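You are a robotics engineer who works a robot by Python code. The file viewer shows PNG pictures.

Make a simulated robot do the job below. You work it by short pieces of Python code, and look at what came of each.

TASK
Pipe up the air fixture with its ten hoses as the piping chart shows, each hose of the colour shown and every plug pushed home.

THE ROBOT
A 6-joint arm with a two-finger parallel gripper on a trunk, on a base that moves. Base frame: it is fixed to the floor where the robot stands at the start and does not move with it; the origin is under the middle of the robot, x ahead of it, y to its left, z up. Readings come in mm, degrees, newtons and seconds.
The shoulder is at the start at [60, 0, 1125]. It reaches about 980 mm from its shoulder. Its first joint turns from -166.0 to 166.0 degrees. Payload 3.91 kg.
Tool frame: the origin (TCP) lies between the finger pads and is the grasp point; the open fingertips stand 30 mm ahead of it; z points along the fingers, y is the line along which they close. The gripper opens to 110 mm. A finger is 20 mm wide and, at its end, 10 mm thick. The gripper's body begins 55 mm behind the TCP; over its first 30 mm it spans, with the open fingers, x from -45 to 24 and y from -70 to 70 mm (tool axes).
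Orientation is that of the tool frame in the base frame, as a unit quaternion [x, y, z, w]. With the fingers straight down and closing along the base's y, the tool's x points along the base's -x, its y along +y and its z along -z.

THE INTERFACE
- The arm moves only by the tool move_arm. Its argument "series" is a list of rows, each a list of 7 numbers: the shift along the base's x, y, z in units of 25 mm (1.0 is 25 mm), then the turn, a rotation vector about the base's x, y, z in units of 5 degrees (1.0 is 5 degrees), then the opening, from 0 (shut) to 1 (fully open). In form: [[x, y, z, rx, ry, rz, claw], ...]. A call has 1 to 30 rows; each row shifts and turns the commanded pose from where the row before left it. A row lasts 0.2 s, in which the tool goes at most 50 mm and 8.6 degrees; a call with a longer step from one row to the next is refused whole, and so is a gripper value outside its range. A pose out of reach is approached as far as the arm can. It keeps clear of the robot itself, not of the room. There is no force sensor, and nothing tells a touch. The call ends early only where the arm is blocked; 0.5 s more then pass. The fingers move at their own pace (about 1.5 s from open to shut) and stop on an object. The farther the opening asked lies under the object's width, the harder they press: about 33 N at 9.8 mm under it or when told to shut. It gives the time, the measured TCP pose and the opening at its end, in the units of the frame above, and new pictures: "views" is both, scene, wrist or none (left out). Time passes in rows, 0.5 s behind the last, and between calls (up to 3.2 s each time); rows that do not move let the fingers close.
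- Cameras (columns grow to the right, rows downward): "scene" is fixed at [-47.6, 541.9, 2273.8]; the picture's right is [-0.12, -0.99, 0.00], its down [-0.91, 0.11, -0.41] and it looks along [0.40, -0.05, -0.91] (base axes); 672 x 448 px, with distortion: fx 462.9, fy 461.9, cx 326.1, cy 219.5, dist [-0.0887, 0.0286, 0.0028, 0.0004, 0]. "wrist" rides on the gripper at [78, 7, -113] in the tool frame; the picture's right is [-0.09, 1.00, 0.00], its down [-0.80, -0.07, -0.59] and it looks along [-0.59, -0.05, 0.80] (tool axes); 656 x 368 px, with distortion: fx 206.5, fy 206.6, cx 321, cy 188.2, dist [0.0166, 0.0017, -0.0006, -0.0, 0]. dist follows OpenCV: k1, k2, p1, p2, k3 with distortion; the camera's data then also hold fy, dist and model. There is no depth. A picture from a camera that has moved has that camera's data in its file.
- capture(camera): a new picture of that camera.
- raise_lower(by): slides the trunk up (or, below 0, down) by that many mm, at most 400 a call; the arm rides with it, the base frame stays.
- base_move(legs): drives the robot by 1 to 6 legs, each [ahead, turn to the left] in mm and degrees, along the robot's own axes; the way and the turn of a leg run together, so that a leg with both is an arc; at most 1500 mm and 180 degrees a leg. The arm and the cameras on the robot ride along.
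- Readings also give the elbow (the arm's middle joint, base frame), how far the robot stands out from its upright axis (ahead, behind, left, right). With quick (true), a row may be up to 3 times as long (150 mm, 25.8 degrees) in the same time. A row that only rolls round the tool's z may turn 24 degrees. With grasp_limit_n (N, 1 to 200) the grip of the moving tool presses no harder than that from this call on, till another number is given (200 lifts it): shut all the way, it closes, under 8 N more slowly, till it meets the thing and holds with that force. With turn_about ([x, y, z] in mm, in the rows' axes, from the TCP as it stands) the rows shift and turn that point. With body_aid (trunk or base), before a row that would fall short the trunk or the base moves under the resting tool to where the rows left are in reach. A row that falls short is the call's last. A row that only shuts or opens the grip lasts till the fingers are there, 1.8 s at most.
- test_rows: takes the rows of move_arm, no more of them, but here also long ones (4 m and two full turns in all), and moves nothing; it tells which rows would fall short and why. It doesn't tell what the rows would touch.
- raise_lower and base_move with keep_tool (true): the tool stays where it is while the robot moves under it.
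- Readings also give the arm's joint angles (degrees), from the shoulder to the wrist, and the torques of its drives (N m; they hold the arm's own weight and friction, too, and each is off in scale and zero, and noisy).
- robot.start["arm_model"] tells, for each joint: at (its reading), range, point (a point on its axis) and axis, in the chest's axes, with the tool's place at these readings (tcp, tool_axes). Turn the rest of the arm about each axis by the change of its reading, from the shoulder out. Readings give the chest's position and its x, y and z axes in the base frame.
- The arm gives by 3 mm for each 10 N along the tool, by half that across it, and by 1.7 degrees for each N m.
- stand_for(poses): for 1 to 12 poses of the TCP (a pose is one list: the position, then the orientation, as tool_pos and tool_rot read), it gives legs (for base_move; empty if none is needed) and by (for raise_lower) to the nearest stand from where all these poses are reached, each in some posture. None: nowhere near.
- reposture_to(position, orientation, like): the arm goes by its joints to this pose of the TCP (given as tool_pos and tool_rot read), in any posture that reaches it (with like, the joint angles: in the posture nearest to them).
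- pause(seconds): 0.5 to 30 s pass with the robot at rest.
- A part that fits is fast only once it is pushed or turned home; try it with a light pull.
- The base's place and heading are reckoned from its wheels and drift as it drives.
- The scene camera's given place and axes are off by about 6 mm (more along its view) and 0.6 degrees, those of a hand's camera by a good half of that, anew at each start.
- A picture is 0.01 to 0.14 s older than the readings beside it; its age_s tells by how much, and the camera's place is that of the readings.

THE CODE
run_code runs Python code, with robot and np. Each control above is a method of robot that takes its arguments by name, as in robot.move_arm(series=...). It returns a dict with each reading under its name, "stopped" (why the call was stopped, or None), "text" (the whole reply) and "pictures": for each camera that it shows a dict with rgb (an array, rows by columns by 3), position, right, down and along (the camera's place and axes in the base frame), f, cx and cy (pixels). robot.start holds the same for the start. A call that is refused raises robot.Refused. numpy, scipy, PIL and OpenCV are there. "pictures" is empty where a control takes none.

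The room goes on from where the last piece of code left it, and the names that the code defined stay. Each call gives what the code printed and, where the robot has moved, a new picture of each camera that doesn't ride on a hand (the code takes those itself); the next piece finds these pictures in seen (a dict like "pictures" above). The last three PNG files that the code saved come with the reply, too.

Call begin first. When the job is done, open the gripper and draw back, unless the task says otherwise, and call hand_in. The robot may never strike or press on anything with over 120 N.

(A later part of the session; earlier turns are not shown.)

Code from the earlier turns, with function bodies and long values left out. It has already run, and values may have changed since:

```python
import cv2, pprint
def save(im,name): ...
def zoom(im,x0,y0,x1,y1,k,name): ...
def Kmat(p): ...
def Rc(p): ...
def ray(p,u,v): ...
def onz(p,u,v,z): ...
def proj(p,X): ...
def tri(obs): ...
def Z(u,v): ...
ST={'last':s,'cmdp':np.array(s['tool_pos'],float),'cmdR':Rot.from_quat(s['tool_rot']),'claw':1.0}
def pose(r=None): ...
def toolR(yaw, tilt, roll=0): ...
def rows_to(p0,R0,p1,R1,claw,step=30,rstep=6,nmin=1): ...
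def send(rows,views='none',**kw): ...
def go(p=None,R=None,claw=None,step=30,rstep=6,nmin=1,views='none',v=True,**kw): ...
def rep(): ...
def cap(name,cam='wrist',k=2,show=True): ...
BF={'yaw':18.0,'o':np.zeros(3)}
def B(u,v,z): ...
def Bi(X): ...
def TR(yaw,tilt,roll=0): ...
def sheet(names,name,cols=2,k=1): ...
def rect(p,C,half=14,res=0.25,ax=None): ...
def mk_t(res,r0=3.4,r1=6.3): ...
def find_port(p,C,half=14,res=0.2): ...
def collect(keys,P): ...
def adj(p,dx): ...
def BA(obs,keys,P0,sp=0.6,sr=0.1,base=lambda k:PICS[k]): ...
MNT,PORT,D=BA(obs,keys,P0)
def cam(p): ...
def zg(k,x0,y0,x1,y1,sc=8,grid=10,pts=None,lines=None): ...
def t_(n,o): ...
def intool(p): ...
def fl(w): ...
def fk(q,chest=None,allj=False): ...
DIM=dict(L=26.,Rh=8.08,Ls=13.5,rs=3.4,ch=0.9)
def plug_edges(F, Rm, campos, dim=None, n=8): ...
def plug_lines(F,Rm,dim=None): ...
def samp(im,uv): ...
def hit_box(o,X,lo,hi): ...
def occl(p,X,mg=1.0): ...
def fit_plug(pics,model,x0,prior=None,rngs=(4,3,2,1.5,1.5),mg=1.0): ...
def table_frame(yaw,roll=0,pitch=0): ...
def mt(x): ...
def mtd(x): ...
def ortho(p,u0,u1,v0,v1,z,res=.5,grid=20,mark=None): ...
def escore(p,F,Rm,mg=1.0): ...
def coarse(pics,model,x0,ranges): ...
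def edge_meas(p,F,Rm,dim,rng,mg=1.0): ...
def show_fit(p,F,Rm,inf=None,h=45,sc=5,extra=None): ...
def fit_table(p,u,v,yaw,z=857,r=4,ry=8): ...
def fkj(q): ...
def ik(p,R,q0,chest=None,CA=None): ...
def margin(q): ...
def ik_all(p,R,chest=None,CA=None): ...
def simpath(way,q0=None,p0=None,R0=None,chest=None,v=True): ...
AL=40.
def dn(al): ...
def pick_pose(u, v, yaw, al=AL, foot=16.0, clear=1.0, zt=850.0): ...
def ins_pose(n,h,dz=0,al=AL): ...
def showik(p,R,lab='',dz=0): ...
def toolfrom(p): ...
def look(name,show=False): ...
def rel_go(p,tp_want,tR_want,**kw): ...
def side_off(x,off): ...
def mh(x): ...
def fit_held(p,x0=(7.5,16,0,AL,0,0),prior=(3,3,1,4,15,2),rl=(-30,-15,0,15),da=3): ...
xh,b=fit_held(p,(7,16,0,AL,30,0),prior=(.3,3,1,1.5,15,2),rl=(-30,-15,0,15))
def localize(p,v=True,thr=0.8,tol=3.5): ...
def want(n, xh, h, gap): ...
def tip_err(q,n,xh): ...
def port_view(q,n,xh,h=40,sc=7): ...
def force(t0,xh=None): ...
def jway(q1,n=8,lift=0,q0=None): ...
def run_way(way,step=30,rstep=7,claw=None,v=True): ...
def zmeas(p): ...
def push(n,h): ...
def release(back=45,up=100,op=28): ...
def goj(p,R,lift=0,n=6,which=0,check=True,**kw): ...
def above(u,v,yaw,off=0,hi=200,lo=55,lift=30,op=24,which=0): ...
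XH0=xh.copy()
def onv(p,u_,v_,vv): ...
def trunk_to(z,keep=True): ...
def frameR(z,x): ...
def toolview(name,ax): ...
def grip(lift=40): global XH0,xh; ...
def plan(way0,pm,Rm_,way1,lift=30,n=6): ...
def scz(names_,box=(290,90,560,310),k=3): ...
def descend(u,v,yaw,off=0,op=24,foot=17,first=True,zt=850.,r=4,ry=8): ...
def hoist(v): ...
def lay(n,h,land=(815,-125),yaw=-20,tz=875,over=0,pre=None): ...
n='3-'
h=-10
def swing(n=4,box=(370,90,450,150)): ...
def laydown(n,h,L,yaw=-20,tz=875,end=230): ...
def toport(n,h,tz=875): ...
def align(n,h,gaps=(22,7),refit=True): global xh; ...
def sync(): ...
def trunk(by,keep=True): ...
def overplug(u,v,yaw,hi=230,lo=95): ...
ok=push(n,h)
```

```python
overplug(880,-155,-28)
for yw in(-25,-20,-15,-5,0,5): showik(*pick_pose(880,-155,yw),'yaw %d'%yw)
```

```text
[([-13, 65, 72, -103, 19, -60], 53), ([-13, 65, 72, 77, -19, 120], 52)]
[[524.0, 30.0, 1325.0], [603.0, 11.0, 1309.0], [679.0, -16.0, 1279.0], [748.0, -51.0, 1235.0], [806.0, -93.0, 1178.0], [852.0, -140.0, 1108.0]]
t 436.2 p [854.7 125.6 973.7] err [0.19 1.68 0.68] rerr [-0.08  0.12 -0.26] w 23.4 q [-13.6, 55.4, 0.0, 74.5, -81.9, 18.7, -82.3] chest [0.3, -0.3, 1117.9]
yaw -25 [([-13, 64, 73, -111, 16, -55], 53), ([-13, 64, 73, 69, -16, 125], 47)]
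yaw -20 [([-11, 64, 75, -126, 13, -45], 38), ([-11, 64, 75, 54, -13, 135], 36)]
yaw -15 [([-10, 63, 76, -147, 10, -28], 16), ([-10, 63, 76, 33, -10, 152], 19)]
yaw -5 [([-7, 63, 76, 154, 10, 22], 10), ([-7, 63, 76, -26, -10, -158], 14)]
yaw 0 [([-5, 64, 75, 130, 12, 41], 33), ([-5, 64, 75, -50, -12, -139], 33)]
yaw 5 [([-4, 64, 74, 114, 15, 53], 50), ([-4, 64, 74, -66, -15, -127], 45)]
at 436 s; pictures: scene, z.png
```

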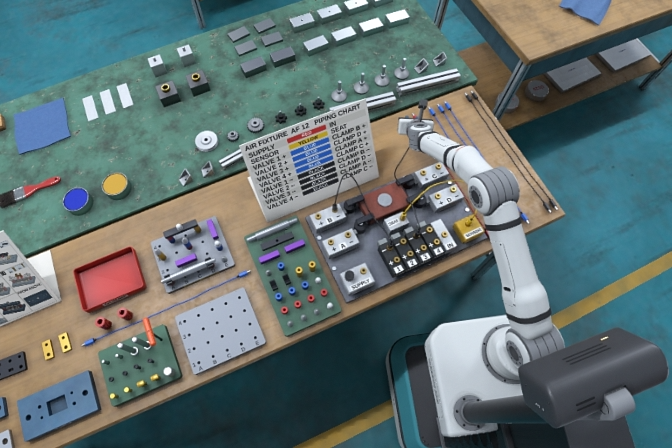

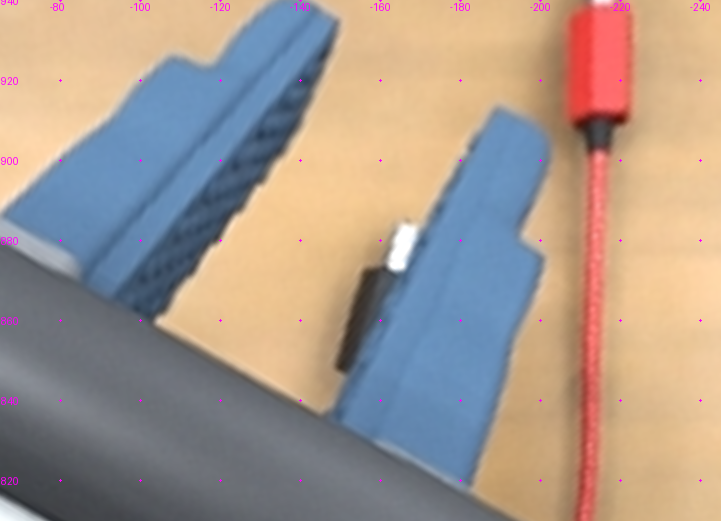

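```python
pp,pR=pick_pose(872,-163.5,-17);way=[(pp+[0,0,55],pR),(pp,pR)];print(simpath(way))
go(pp+[0,0,55],pR,step=10,rstep=2)
x,f=descend(872,-163.5,-16)
grip()
n='A-';h=-65
pw,Rw=want(n,xh,h,55);showik(pw,Rw)
way=plan([(B(800,-135,1050),TR(152,-50))],B(690,20,1100),Rw,[(pw+[0,0,60],Rw),(pw,Rw)])
```

```text
q [ -10   57    0   79 -129    9  -45] margin 35 err 0.0 jump 30 min|q6| 9
  q [ -10   63    0   77 -144   12  -30] margin 20 err 0.0 jump 9 min|q6| 10
(np.True_, array([  -9.53,   62.68,    0.  ,   77.1 , -143.85,   11.66,  -29.81]))
t 437.8 p [848.7 107.6 933.7] err [-0.23  0.26  0.68] rerr [ 0.11 -0.05 -0.29] w 23.4 q [-9.6, 56.9, 0.0, 78.9, -127.9, 8.9, -45.6] chest [0.3, -0.1, 1117.9]
fit [ 870.32 -162.48  857.    -15.31] 74 66
fit [ 870.64 -164.3   857.    -16.58] 68 62
fit [ 870.27 -162.83  857.    -16.19] 71 64
left to go [ 0.06  0.06 -1.88]
touch F [-3.97  0.99  4.74] over bench 0.5
width 14.3
held [ 6.95 16.9   0.   36.17 29.16  0.01] 47 45 sd [0.31 0.22 0.18 0.78 1.56 0.62] tip [13.67  0.   48.94]
 [([-56, 42, 88, -39, 66, 125], 47), ([-56, 42, 88, 141, -66, -55], 23)]
[[800, -135, 1050], [793, -115, 1080], [781, -94, 1100], [764, -69, 1112], [743, -42, 1115], [718, -12, 1111], [690, 20, 1100], [582, 247, 1076], [582, 247, 1016]]
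ok True [-56.  42.   0.  88. -39.  66. 125.]
at 443 s; pictures: scene, z.png, z2.png
```

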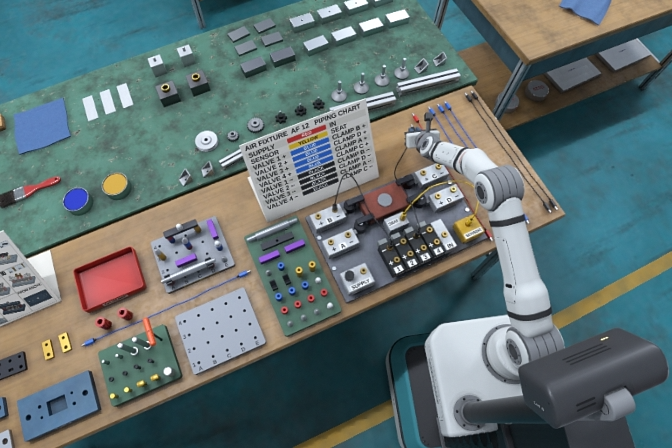

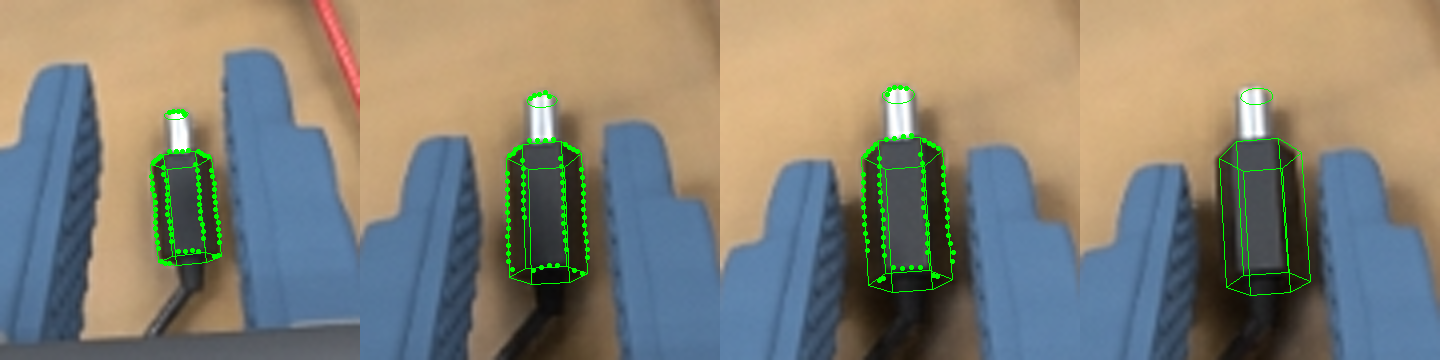

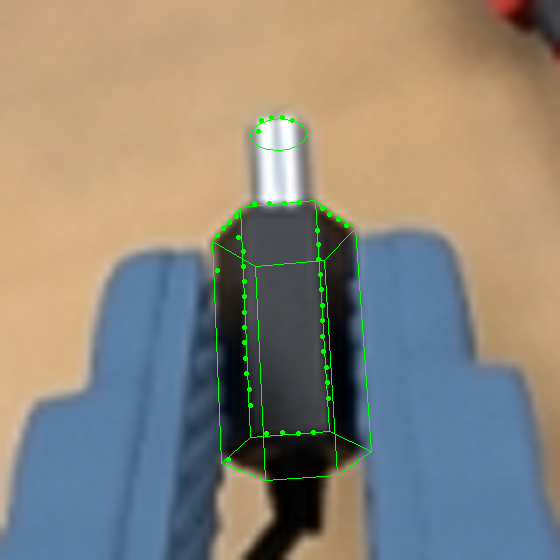

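```python
def grip(lift=40):
    global xh,XH0
    go(ST['cmdp']+[0,0,.5],v=False);go(claw=0.0,v=False);go(ST['cmdp']+[0,0,lift],step=10,v=False);w=ST['last']['width'];print('width',w)
    p=look('h');ro=30 if w>13.7 else 0
    if ro==0: ST['n0']+=.8
    xh,b=fit_held(p,(ST['n0'],16.5,0,AL,ro,0),prior=(.25,3,.7,.3,4,1),rl=(0,));save(b,'z2.png');XH0=xh.copy()
xh,b=fit_held(look('h'),(7,16.5,0,AL,30,0),prior=(.25,3,.7,.3,4,1),rl=(0,));XH0=xh.copy()
pw,Rw=want(n,xh,h,55)
way=plan([(B(800,-135,1050),TR(152,-50))],B(690,20,1100),Rw,[(pw+[0,0,60],Rw),(pw,Rw)])
run_way(way[:7],step=18,rstep=6);cap('sc1','scene',show=False);run_way(way[7:],step=15);look('k5',True);cap('sc2','scene',show=False);scz(['sc1','sc2'])
e=align(n,h)
```

```text
held [ 7.01 16.8  -0.06 39.97 30.18 -0.42] 49 42 sd [0.24 0.15 0.15 0.29 1.2  0.54] tip [14.37  0.04 48.27]
[[800, -135, 1050], [793, -114, 1079], [781, -91, 1099], [764, -66, 1111], [743, -39, 1114], [718, -10, 1111], [690, 20, 1100], [582, 249, 1074], [582, 249, 1014]]
ok True [-57.  43.   0.  87. -42.  68. 127.]
t 453.2 p [ 649.6  227.6 1102.7] err [-2.09  0.01  2.7 ] rerr [-0.18 -0.04 -0.27] w 14.3 q [-33.0, 35.7, 0.0, 86.0, -46.7, 60.8, 105.2] chest [0.3, -0.4, 1117.9]
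t 458.3 p [ 478.5  414.  1016. ] err [-0.46  0.53  1.65] rerr [-0.18 -0.04 -0.27] w 14.3 q [-57.1, 43.4, 0.0, 86.9, -41.9, 68.5, 127.2] chest [0.1, -0.4, 1117.9]
width 14.3
held [ 7.   16.72 -0.2  40.   29.51 -0.02] 42 35 sd [0.24 0.15 0.16 0.44 1.48 0.43] tip [14.32 -0.19 48.2 ]
tip change [-0.06 -0.23 -0.06]
gap 22 tip [ 0.84 -0.29 22.59] ['SUPPLY', '1+', '2+', '3+', '4+', 'A+', 'A-', 'B+']
gap 7 tip [-0.97  0.65  7.09] ['SUPPLY', '1+', '2+', 'A+', 'A-', 'B+']
again tip [-0.02 -0.06  5.54] ['1+', '2+', 'A-', 'B+']
at 462 s; pictures: scene, k5.png, z.png, z1.png
```

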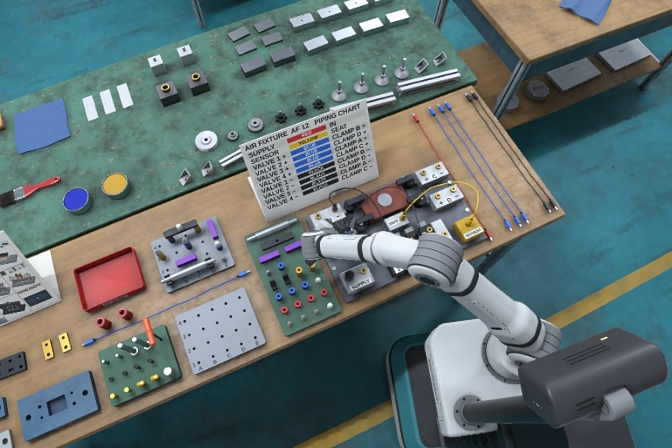

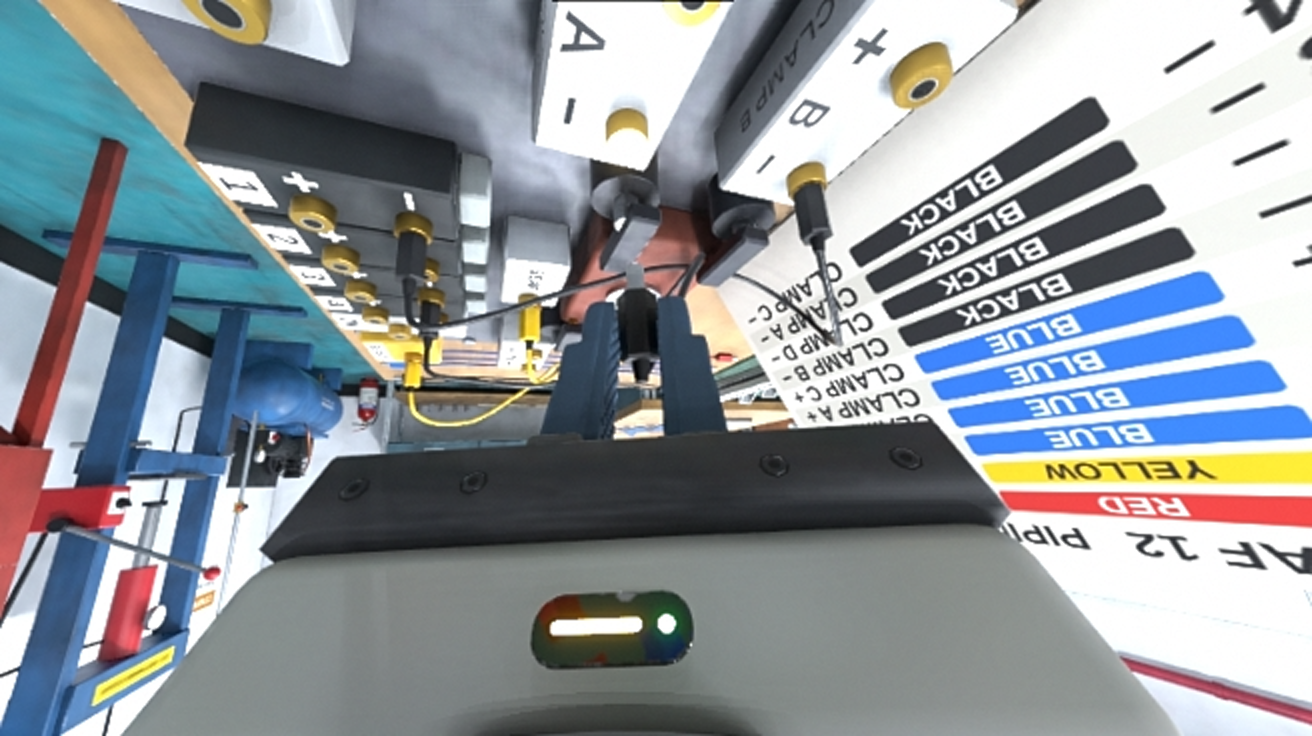

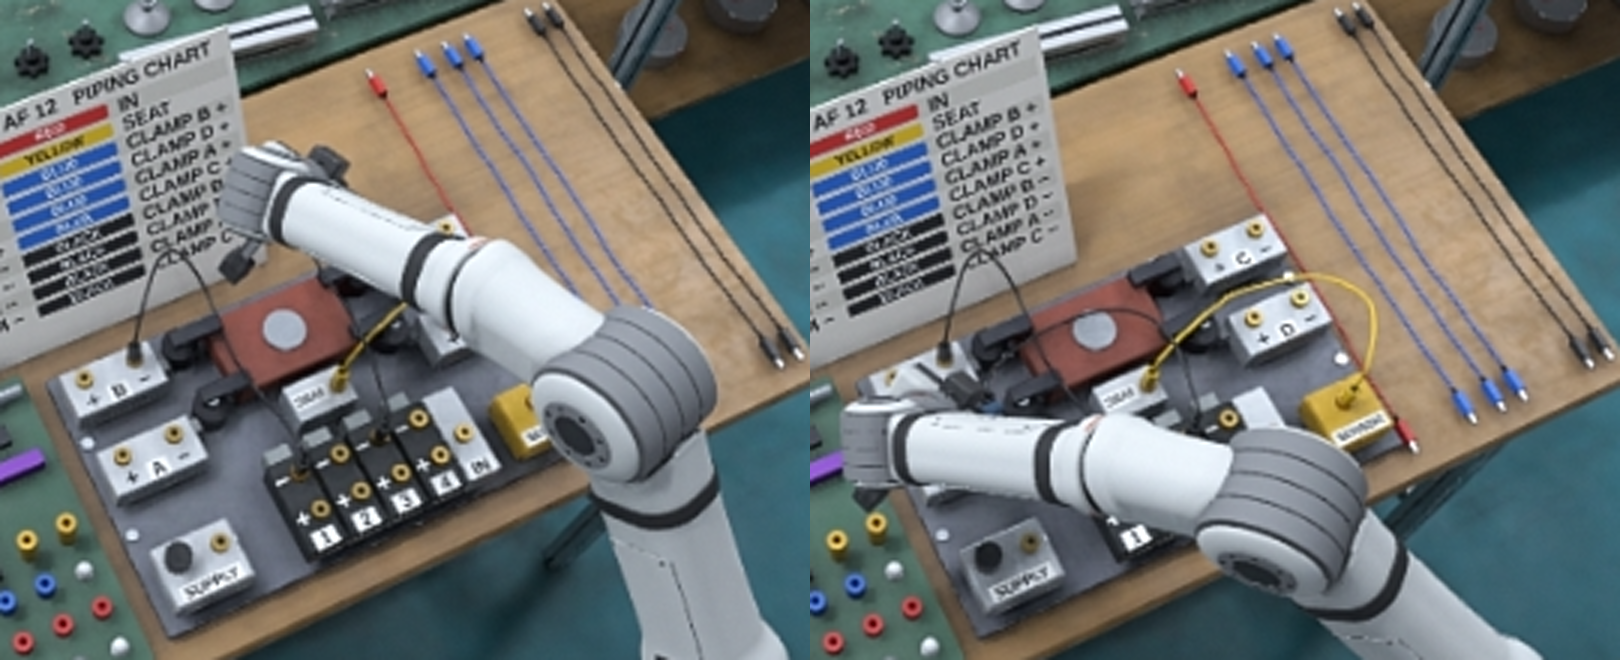

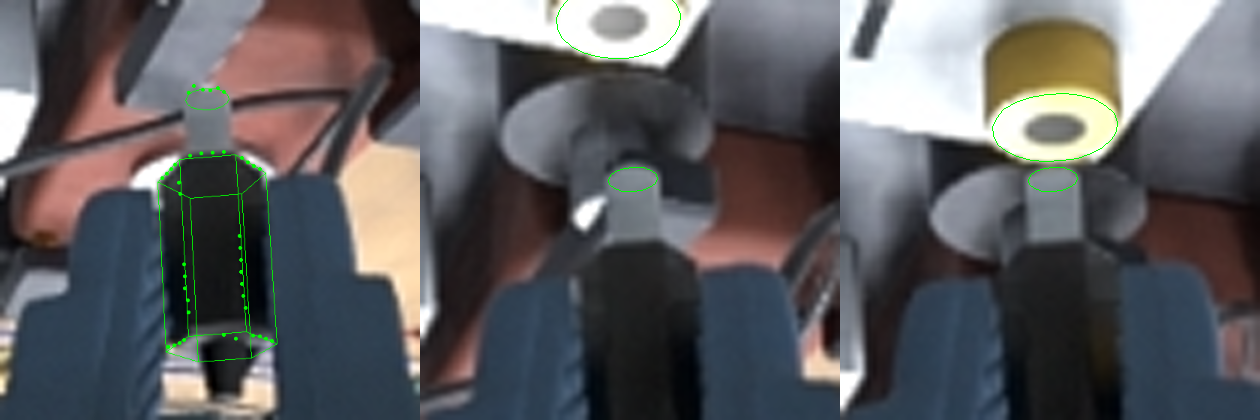

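```python
ok=push(n,h)
if ok:
    release(up=130)
    above(402.5,-452.5,181,off=-3.8,hi=230,lift=40)
    x,f=descend(402.5,-452.5,181,off=-3.8)
```

```text
cmd -4.5 tip [ 0.18 -0.43 -3.49] F [0.49 1.12 3.29] w 14.3 4
cmd -20.0 tip [ -0.54  -0.2  -12.7 ] F [ 0.39 -0.84 14.06] w 14.3 1
cmd -10.2 tip [  0.11  -0.28 -12.91] F [-0.03  0.51 -6.2 ] w 14.3 4
cmd -16.7 tip [  0.15  -0.32 -12.88] F [-3.33  0.79  5.56] w 14.3 4
LATCHED
[[620.0, 150.0, 1133.0], [641.0, 17.0, 1146.0], [630.0, -117.0, 1149.0], [590.0, -242.0, 1144.0], [523.0, -355.0, 1130.0], [434.0, -448.0, 1108.0]]
t 480.6 p [ 547.3 -299.7  936.6] err [-1.97 -3.7   3.58] rerr [-0.11 -0.16 -0.36] w 24.1 q [21.3, 62.2, 0.0, 66.8, -29.4, 93.0, -29.6] chest [-0.3, 0.2, 1118.5]
fit [ 402.53 -452.38  857.    180.67] 76 65
fit [ 403.25 -453.3   857.    180.42] 48 43
fit [ 404.19 -451.18  857.    179.87] 59 52
left to go [ 0.78  0.8  -1.58]
touch F [ 0.62 -0.14  0.92] over bench -0.3
touch F [ 2.57 -1.25  3.49] over bench -0.3
at 484 s; pictures: scene, z2.png, r1.png, z.png
```

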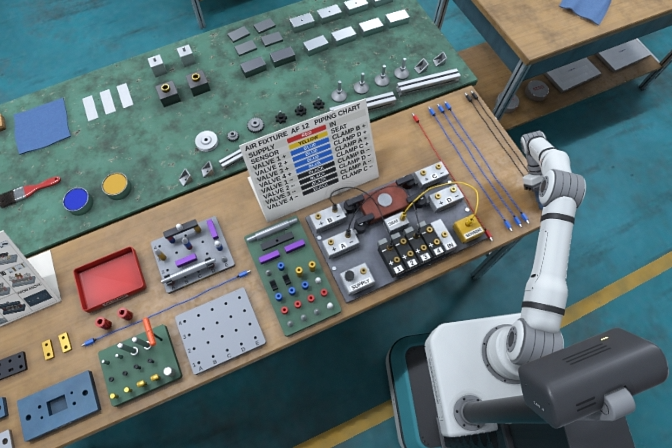

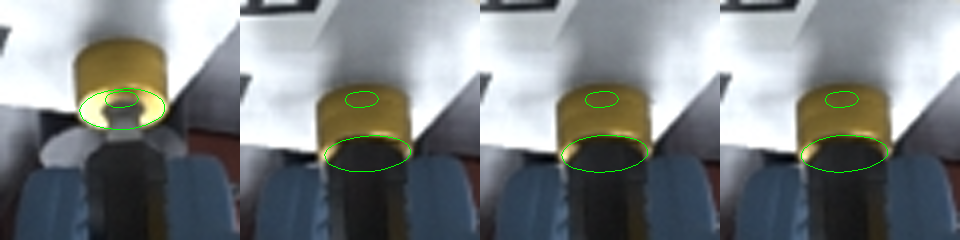

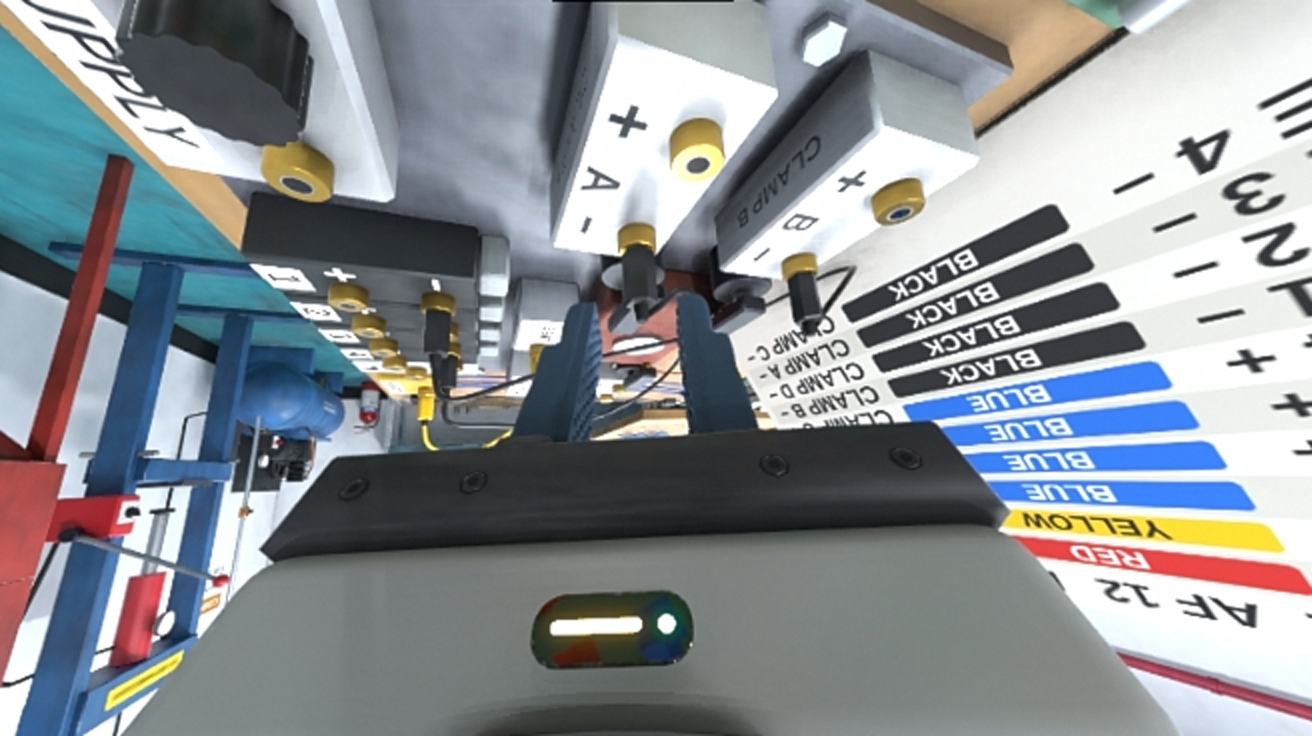

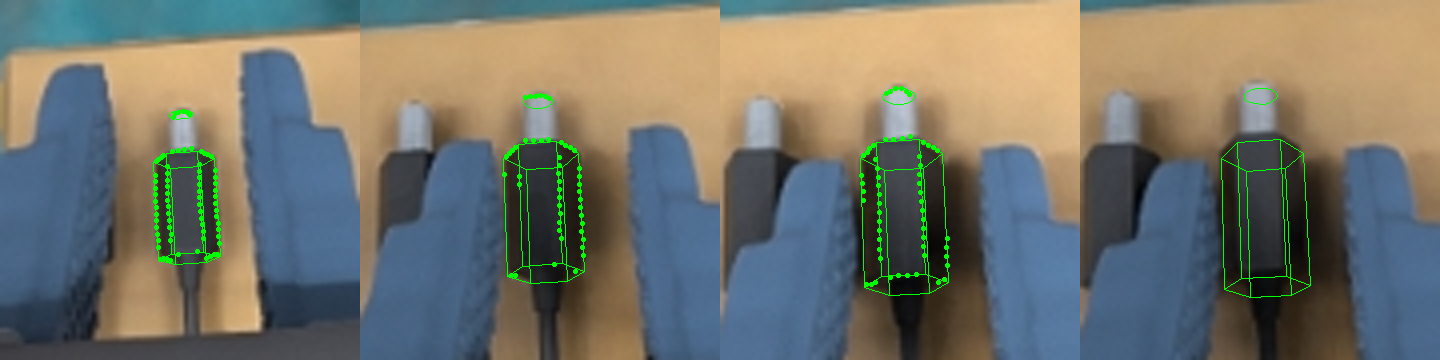

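```python
grip();sync()
hoist(-450)
def hover(L,yaw=-20,pre=(720,-250,1380)):
    trunk_to(1180)
    way=[(B(*pre),TR(-10,30)),(B(L[0]-50,L[1]-15,1375),TR(yaw,30)),(B(*L,1355),TR(yaw,30))]
    ok,q=simpath(way,v=False)
    if not ok: simpath(way);raise RuntimeError('path')
    run_way(way,step=10,rstep=4);robot.pause(seconds=22);save(swing(2,(360,80,460,160)),'z1.png')
n='4-';h=-10
hover((832,-140),yaw=-25)
```

```text
width 14.6
held [ 7.13 17.33  0.46 40.19 28.63 -1.86] 56 52 sd [0.34 0.19 0.11 0.45 1.02 0.49] tip [14.84  0.91 48.56]
True [ 27.  37.   0.  37.  21.  84. -43.]
t 495.9 p [ 706.9 -248.4 1374.9] err [-1.04 -0.76 -0.1 ] rerr [-0.26  0.28  0.1 ] w 14.5 q [26.8, 36.7, 0.0, 38.1, 20.3, 83.5, -42.9] chest [1.0, -0.5, 1121.3]
t 497.4 p [ 707.4 -247.7 1373. ] err [0. 0. 0.] rerr [0. 0. 0.] w 14.5 q [26.8, 33.1, 0.0, 53.4, 21.2, 72.5, -47.2] chest [0.0, 0.5, 1177.1]
t 506.9 p [ 836.3  118.9 1355.7] err [0.89 0.92 0.7 ] rerr [ 0.28 -0.1   0.13] w 14.5 q [-11.1, 54.4, 0.0, 17.2, -9.2, 79.5, 18.0] chest [-0.4, -0.6, 1179.7]
at 530 s; pictures: scene, z2.png, z1.png
```

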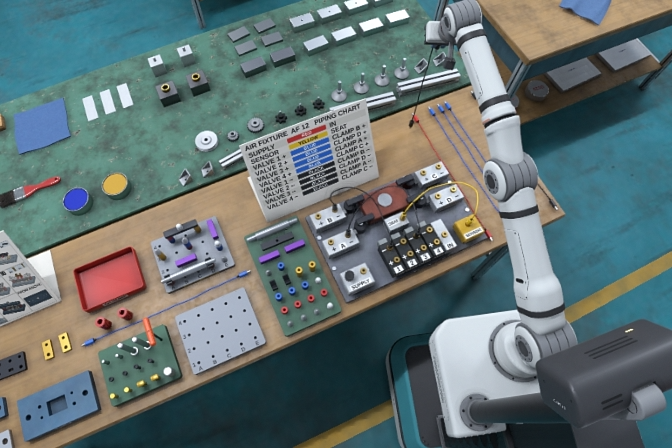

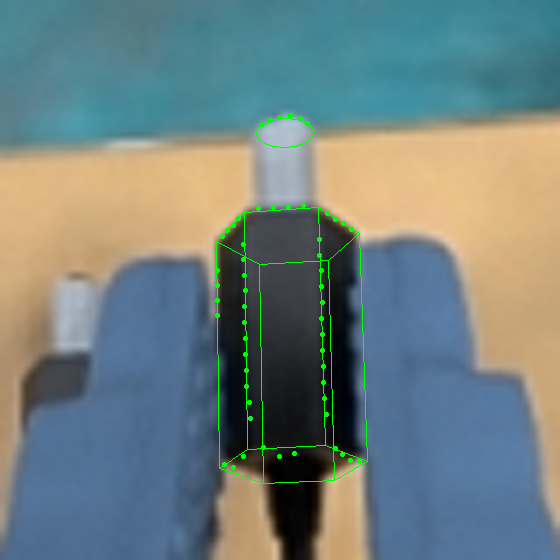

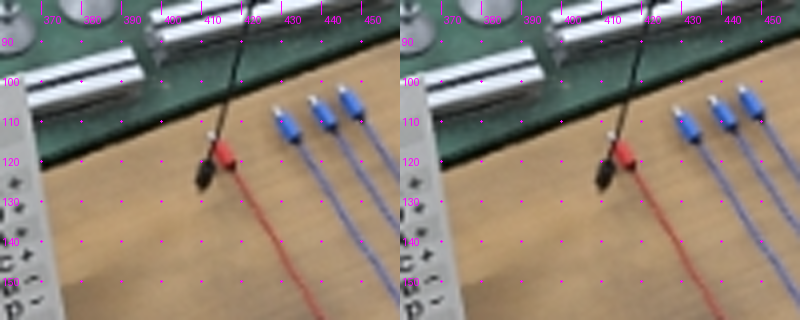

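```python
go(B(833,-122,1352),step=2);robot.pause(seconds=8)
laydown(n,h,(833,-122),yaw=-22,end=220);toport(n,h,865);e=align(n,h)
```

```text
t 532.4 p [ 832.7  134.8 1352.9] err [ 1.78 -0.64  0.9 ] rerr [ 0.22 -0.34 -0.13] w 14.5 q [-12.5, 52.5, 0.0, 21.6, -10.0, 77.2, 19.9] chest [-0.6, -0.7, 1179.6]
t 556.4 p [ 611.9  136.2 1187.2] err [0. 0. 0.] rerr [0. 0. 0.] w 14.5 q [-18.7, 7.3, 0.0, 74.4, -15.5, 63.2, 25.7] chest [0.4, -0.3, 866.5]
t 561.8 p [ 457.1  132.3 1014.8] err [ 0.08 -1.27  0.41] rerr [ 0.16 -0.06  0.19] w 14.5 q [-24.0, -15.6, 0.0, 125.6, -20.7, 32.7, 29.7] chest [0.2, -0.3, 866.5]
width 14.5
held [ 7.03 17.67  0.12 40.47 26.95  1.07] 50 41 sd [0.25 0.16 0.13 0.54 2.   0.76] tip [15.04 -0.14 48.84]
tip change [ 0.2  -1.05  0.28]
gap 22 tip [ 1.77 -0.52 22.53] ['IN', '2-', '3+', '4+', '4-', 'C-', 'D+', 'D-']
gap 7 tip [ 0.23 -0.51  7.01] ['2-', '3+', '4+', '4-', 'D-']
at 564 s; pictures: scene, l1.png, l2.png, z1.png
```

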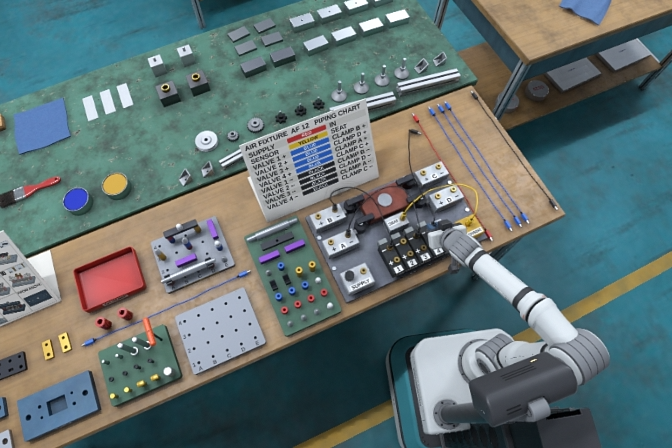

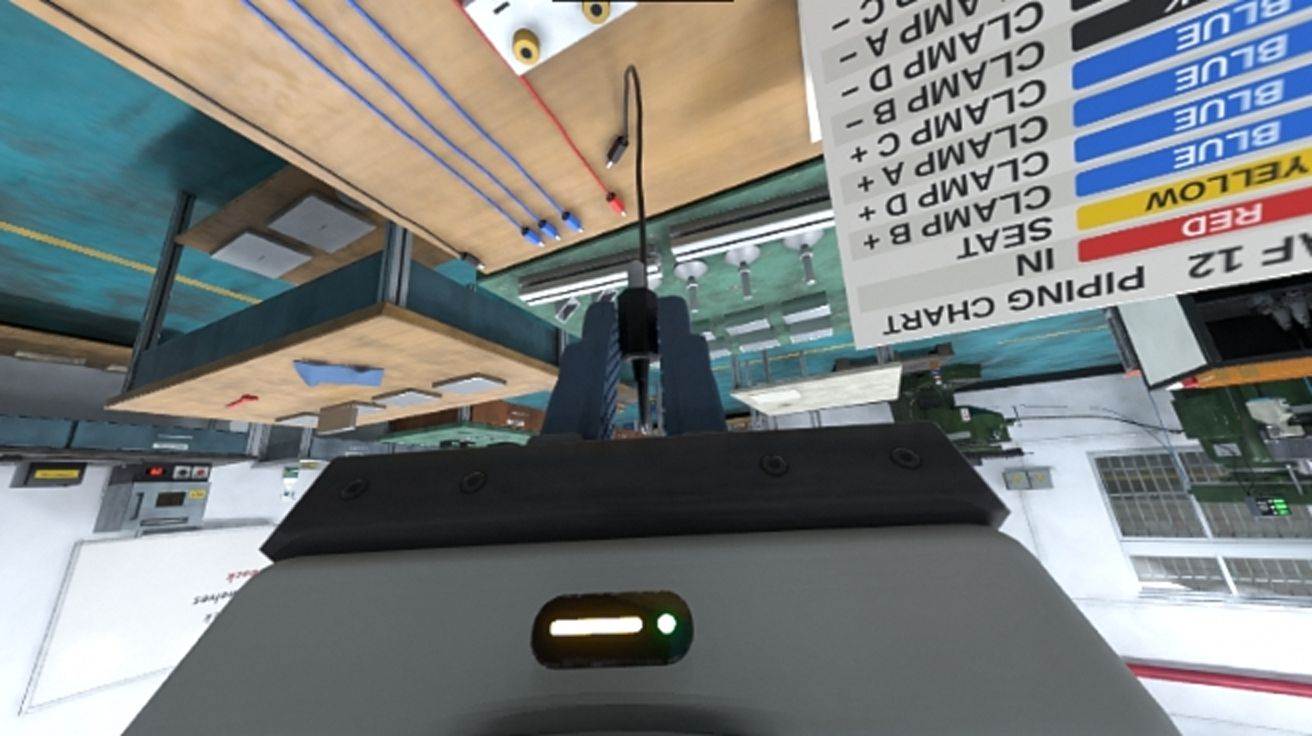

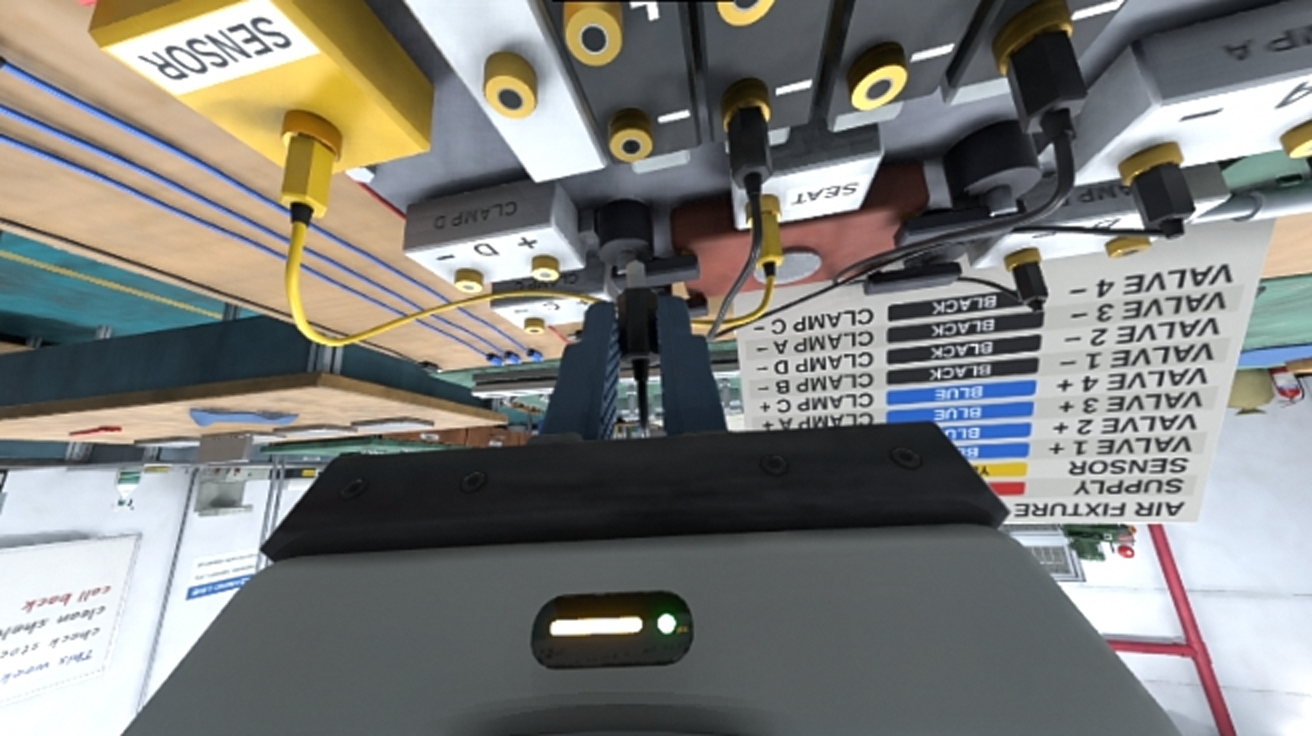

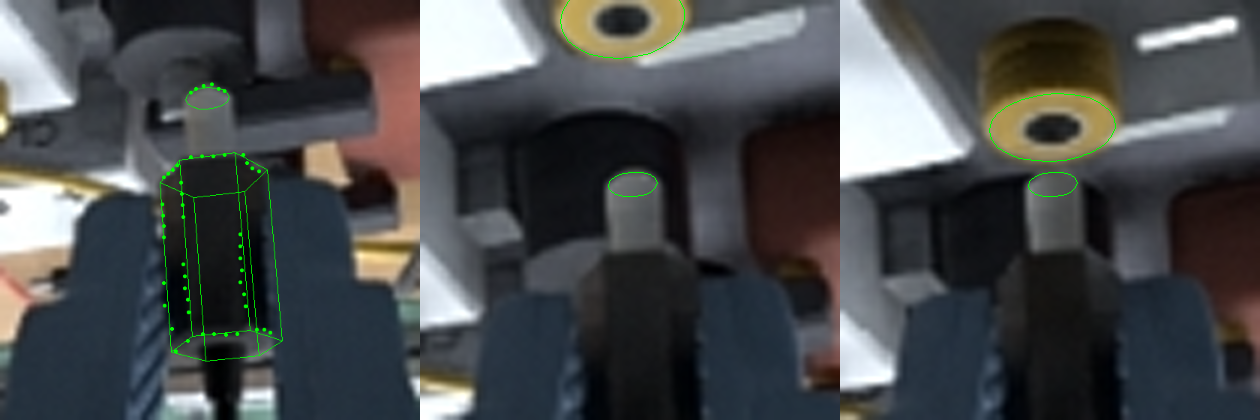

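```python
ok=push(n,h)
if ok:
    release();print(Bi(onz(cap('sc1','scene',show=False),414,131.5,857)))
    trunk_to(1125,False);overplug(875,-178,-50)
```

```text
cmd -4.5 tip [-0.31 -0.31 -3.98] F [ 4.15 -1.8   3.09] w 14.5 3
cmd -20.0 tip [ -1.36  -0.54 -12.73] F [ 0.06 -2.59 17.39] w 14.5 2
cmd -10.2 tip [ -1.05  -0.49 -12.88] F [ 0.81  0.32 -4.18] w 14.5 2
cmd -16.7 tip [ -0.87  -0.31 -12.8 ] F [-0.6   0.17  6.94] w 14.5 2
LATCHED
[ 885.9  -171.46  857.  ]
t 577.6 p [ 428.4  126.4 1336.6] err [0. 0. 0.] rerr [0. 0. 0.] w 28.6 q [-24.8, -21.5, 0.0, 119.7, -15.9, 43.5, 25.3] chest [-0.3, -0.1, 1121.0]
 [([-16, 70, 60, -74, 37, -74], 47), ([-16, 70, 60, 106, -37, 106], 47)]
[[526.0, -25.0, 1337.0], [605.0, -45.0, 1321.0], [681.0, -68.0, 1289.0], [750.0, -94.0, 1242.0], [809.0, -123.0, 1181.0], [855.0, -154.0, 1108.0]]
t 585.5 p [860.5 114.3 973.9] err [-0.61  2.55  0.88] rerr [-0.17  0.17 -0.09] w 23.4 q [-16.6, 61.3, 0.0, 62.7, -66.3, 39.3, -83.0] chest [0.0, -0.2, 1121.1]
at 585 s; pictures: scene, z2.png, r1.png, z.png
```

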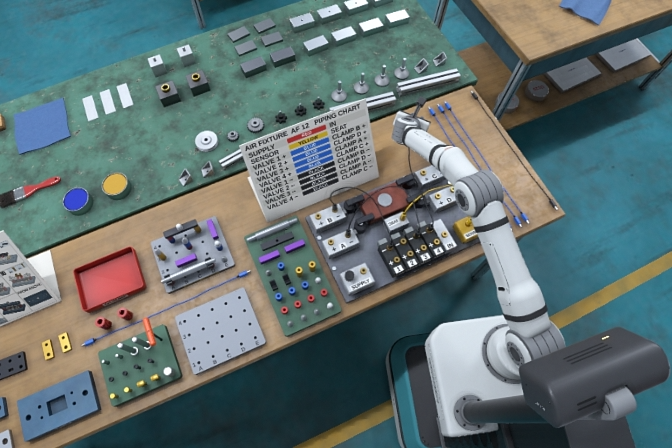

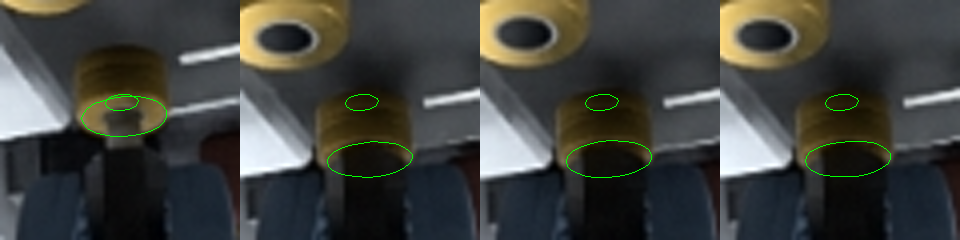

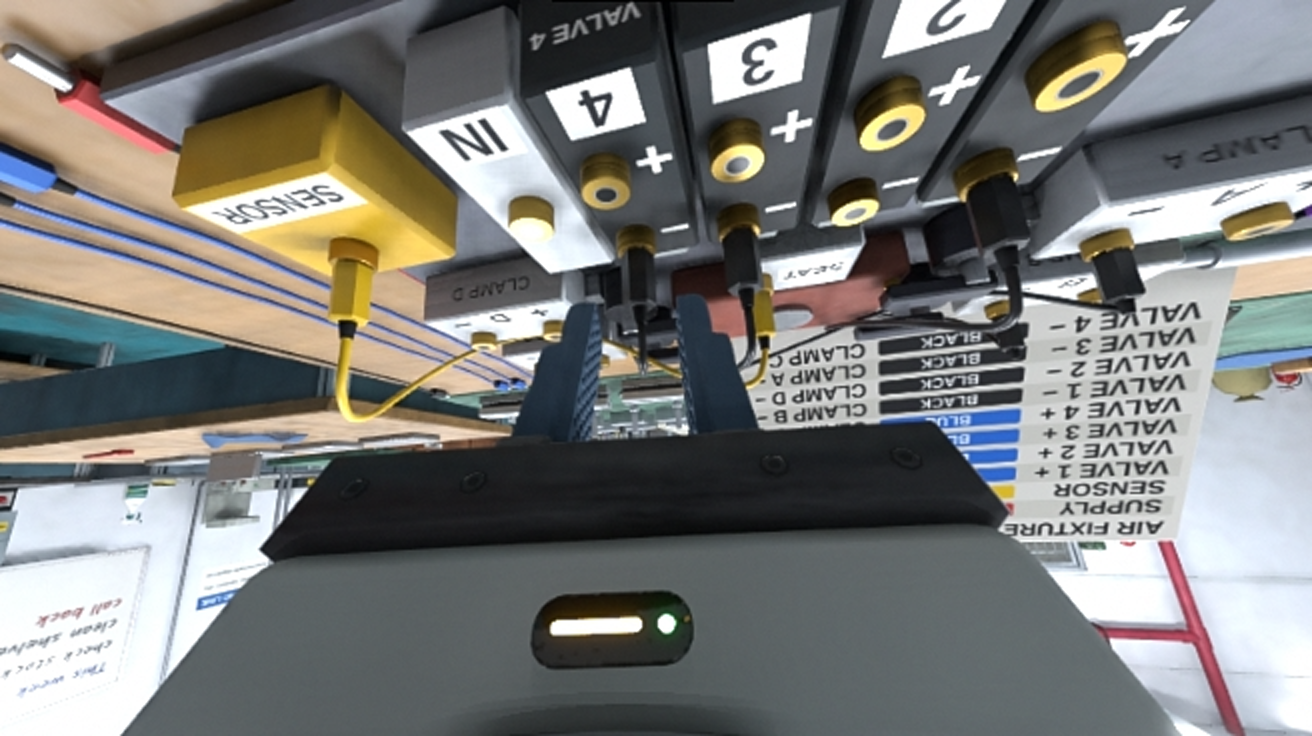

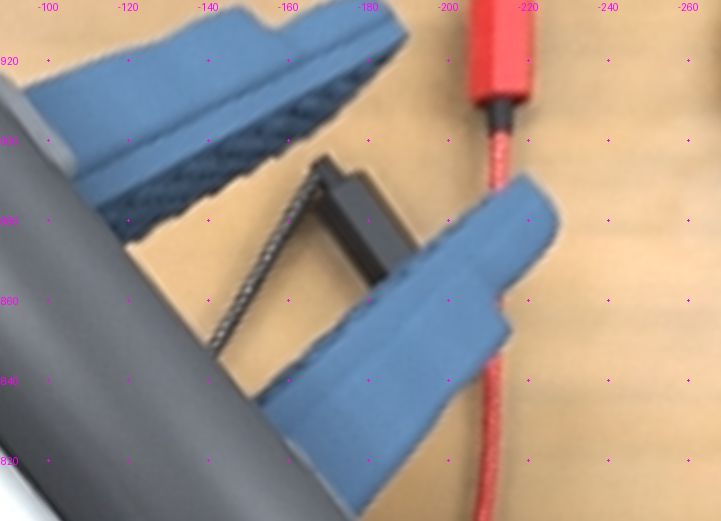

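```python
pp,pR=pick_pose(858,-147,-30,al=60,foot=0,clear=0);way=[(pp+[0,0,50],pR),(pp,pR)];print(simpath(way))
go(pp+[0,0,50],pR,claw=45/110,step=10,rstep=3)
p2=look('k6',True);save(ortho(p2,800,940,-240,-90,855,.2),'z.png')
```

```text
q [ -12   63    0   58  -22   33 -140] margin 32 err 0.0 jump 9 min|q6| 31
  q [ -12   68    0   57  -24   30 -138] margin 33 err 0.0 jump 2 min|q6| 30
(np.True_, array([ -11.57,   67.92,    0.  ,   56.53,  -24.06,   29.92, -137.78]))
t 587.8 p [856.5 121.8 931.3] err [-0.42  1.45  0.54] rerr [-0.22  0.19 -0.01] w 44.7 q [-11.8, 63.4, 0.0, 57.4, -22.1, 33.7, -140.1] chest [0.1, -0.0, 1121.1]
at 588 s; pictures: scene, k6.png, z.png
```

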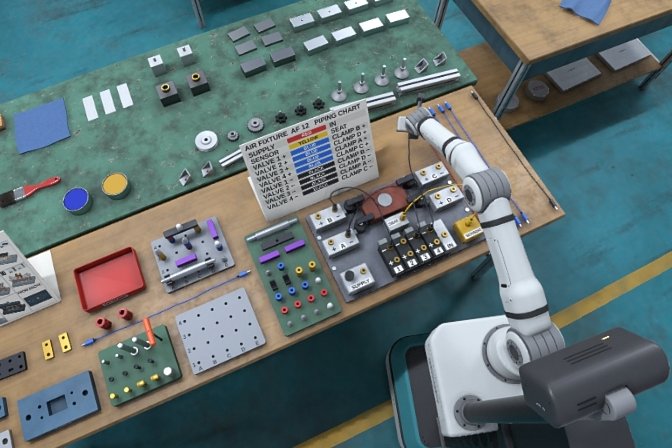

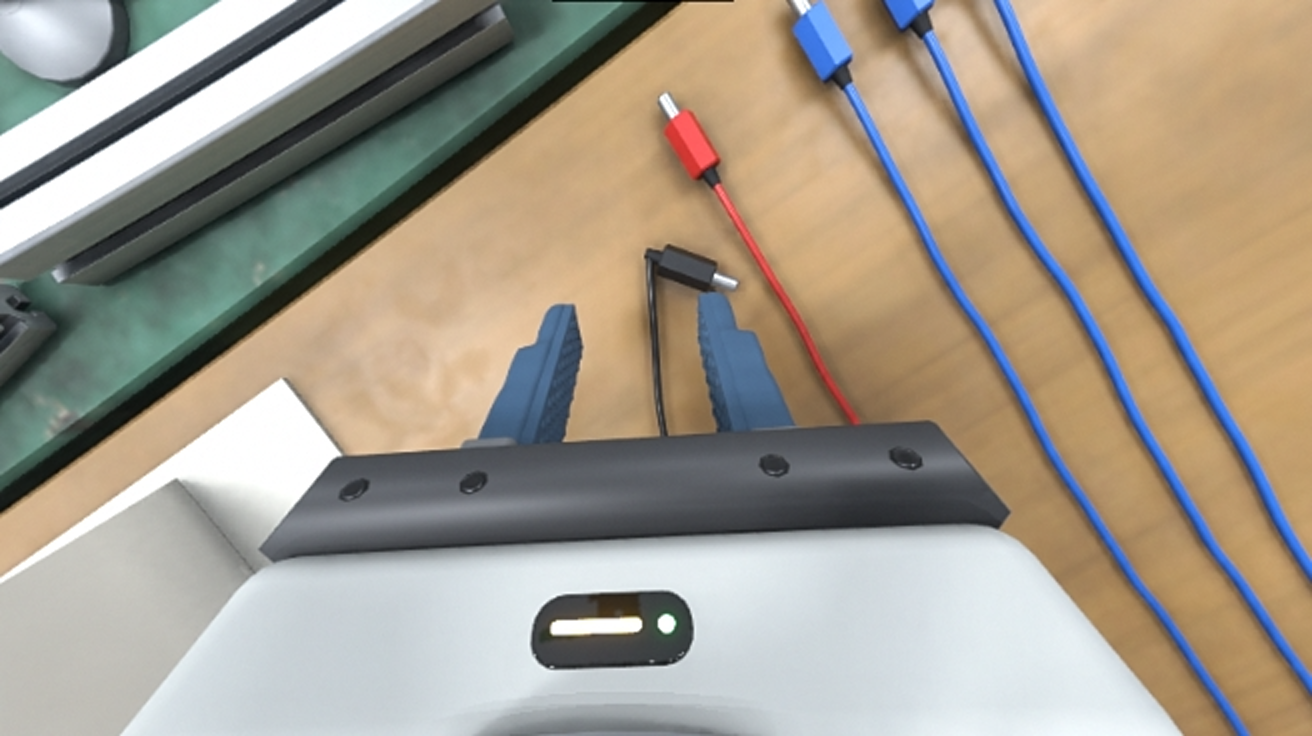

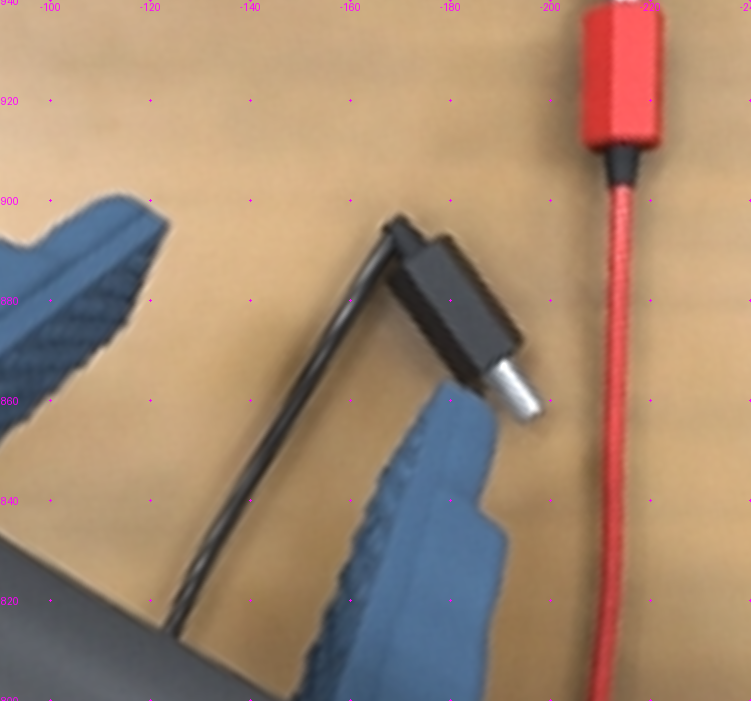

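```python
def pinch_drag(u,v,yaw,moves,al=60,p=None):
    pp,pR=pick_pose(u,v,yaw,al=al,foot=0,clear=0);p=look('pd')
    rel_go(p,pp+[0,0,6],pR,claw=16/110,step=8,v=False);p=look('pd');t0=np.array(ST['last']['joint torques'])
    rel_go(p,pp+[0,0,-.3],pR,step=3,v=False);print('F',force(t0));go(claw=1.5/110,v=False);print('w',ST['last']['width']);a=look('pd1')
    go(ST['cmdp']+[0,0,6],step=3,v=False)
    for du,dv in moves: go(ST['cmdp']+B(du,dv,0)-BF['o'],step=4,v=False)
    b=look('pd2');go(ST['cmdp']+[0,0,-3],v=False);go(claw=24/110,v=False);go(ST['cmdp']+[0,0,50],step=10,v=False);c=look('pd3')
    save(np.hstack([zg(k,240,60,420,230,3,0) for k in(a,b,c)]),'z1.png');return c
c=pinch_drag(858,-148,-30,[(-52,30)]);save(ortho(c,800,940,-240,-90,857,.2),'z.png')
```

```text
F [-0.14  0.39  0.2 ]
w 2.5
at 598 s; pictures: scene, z1.png, z.png
```

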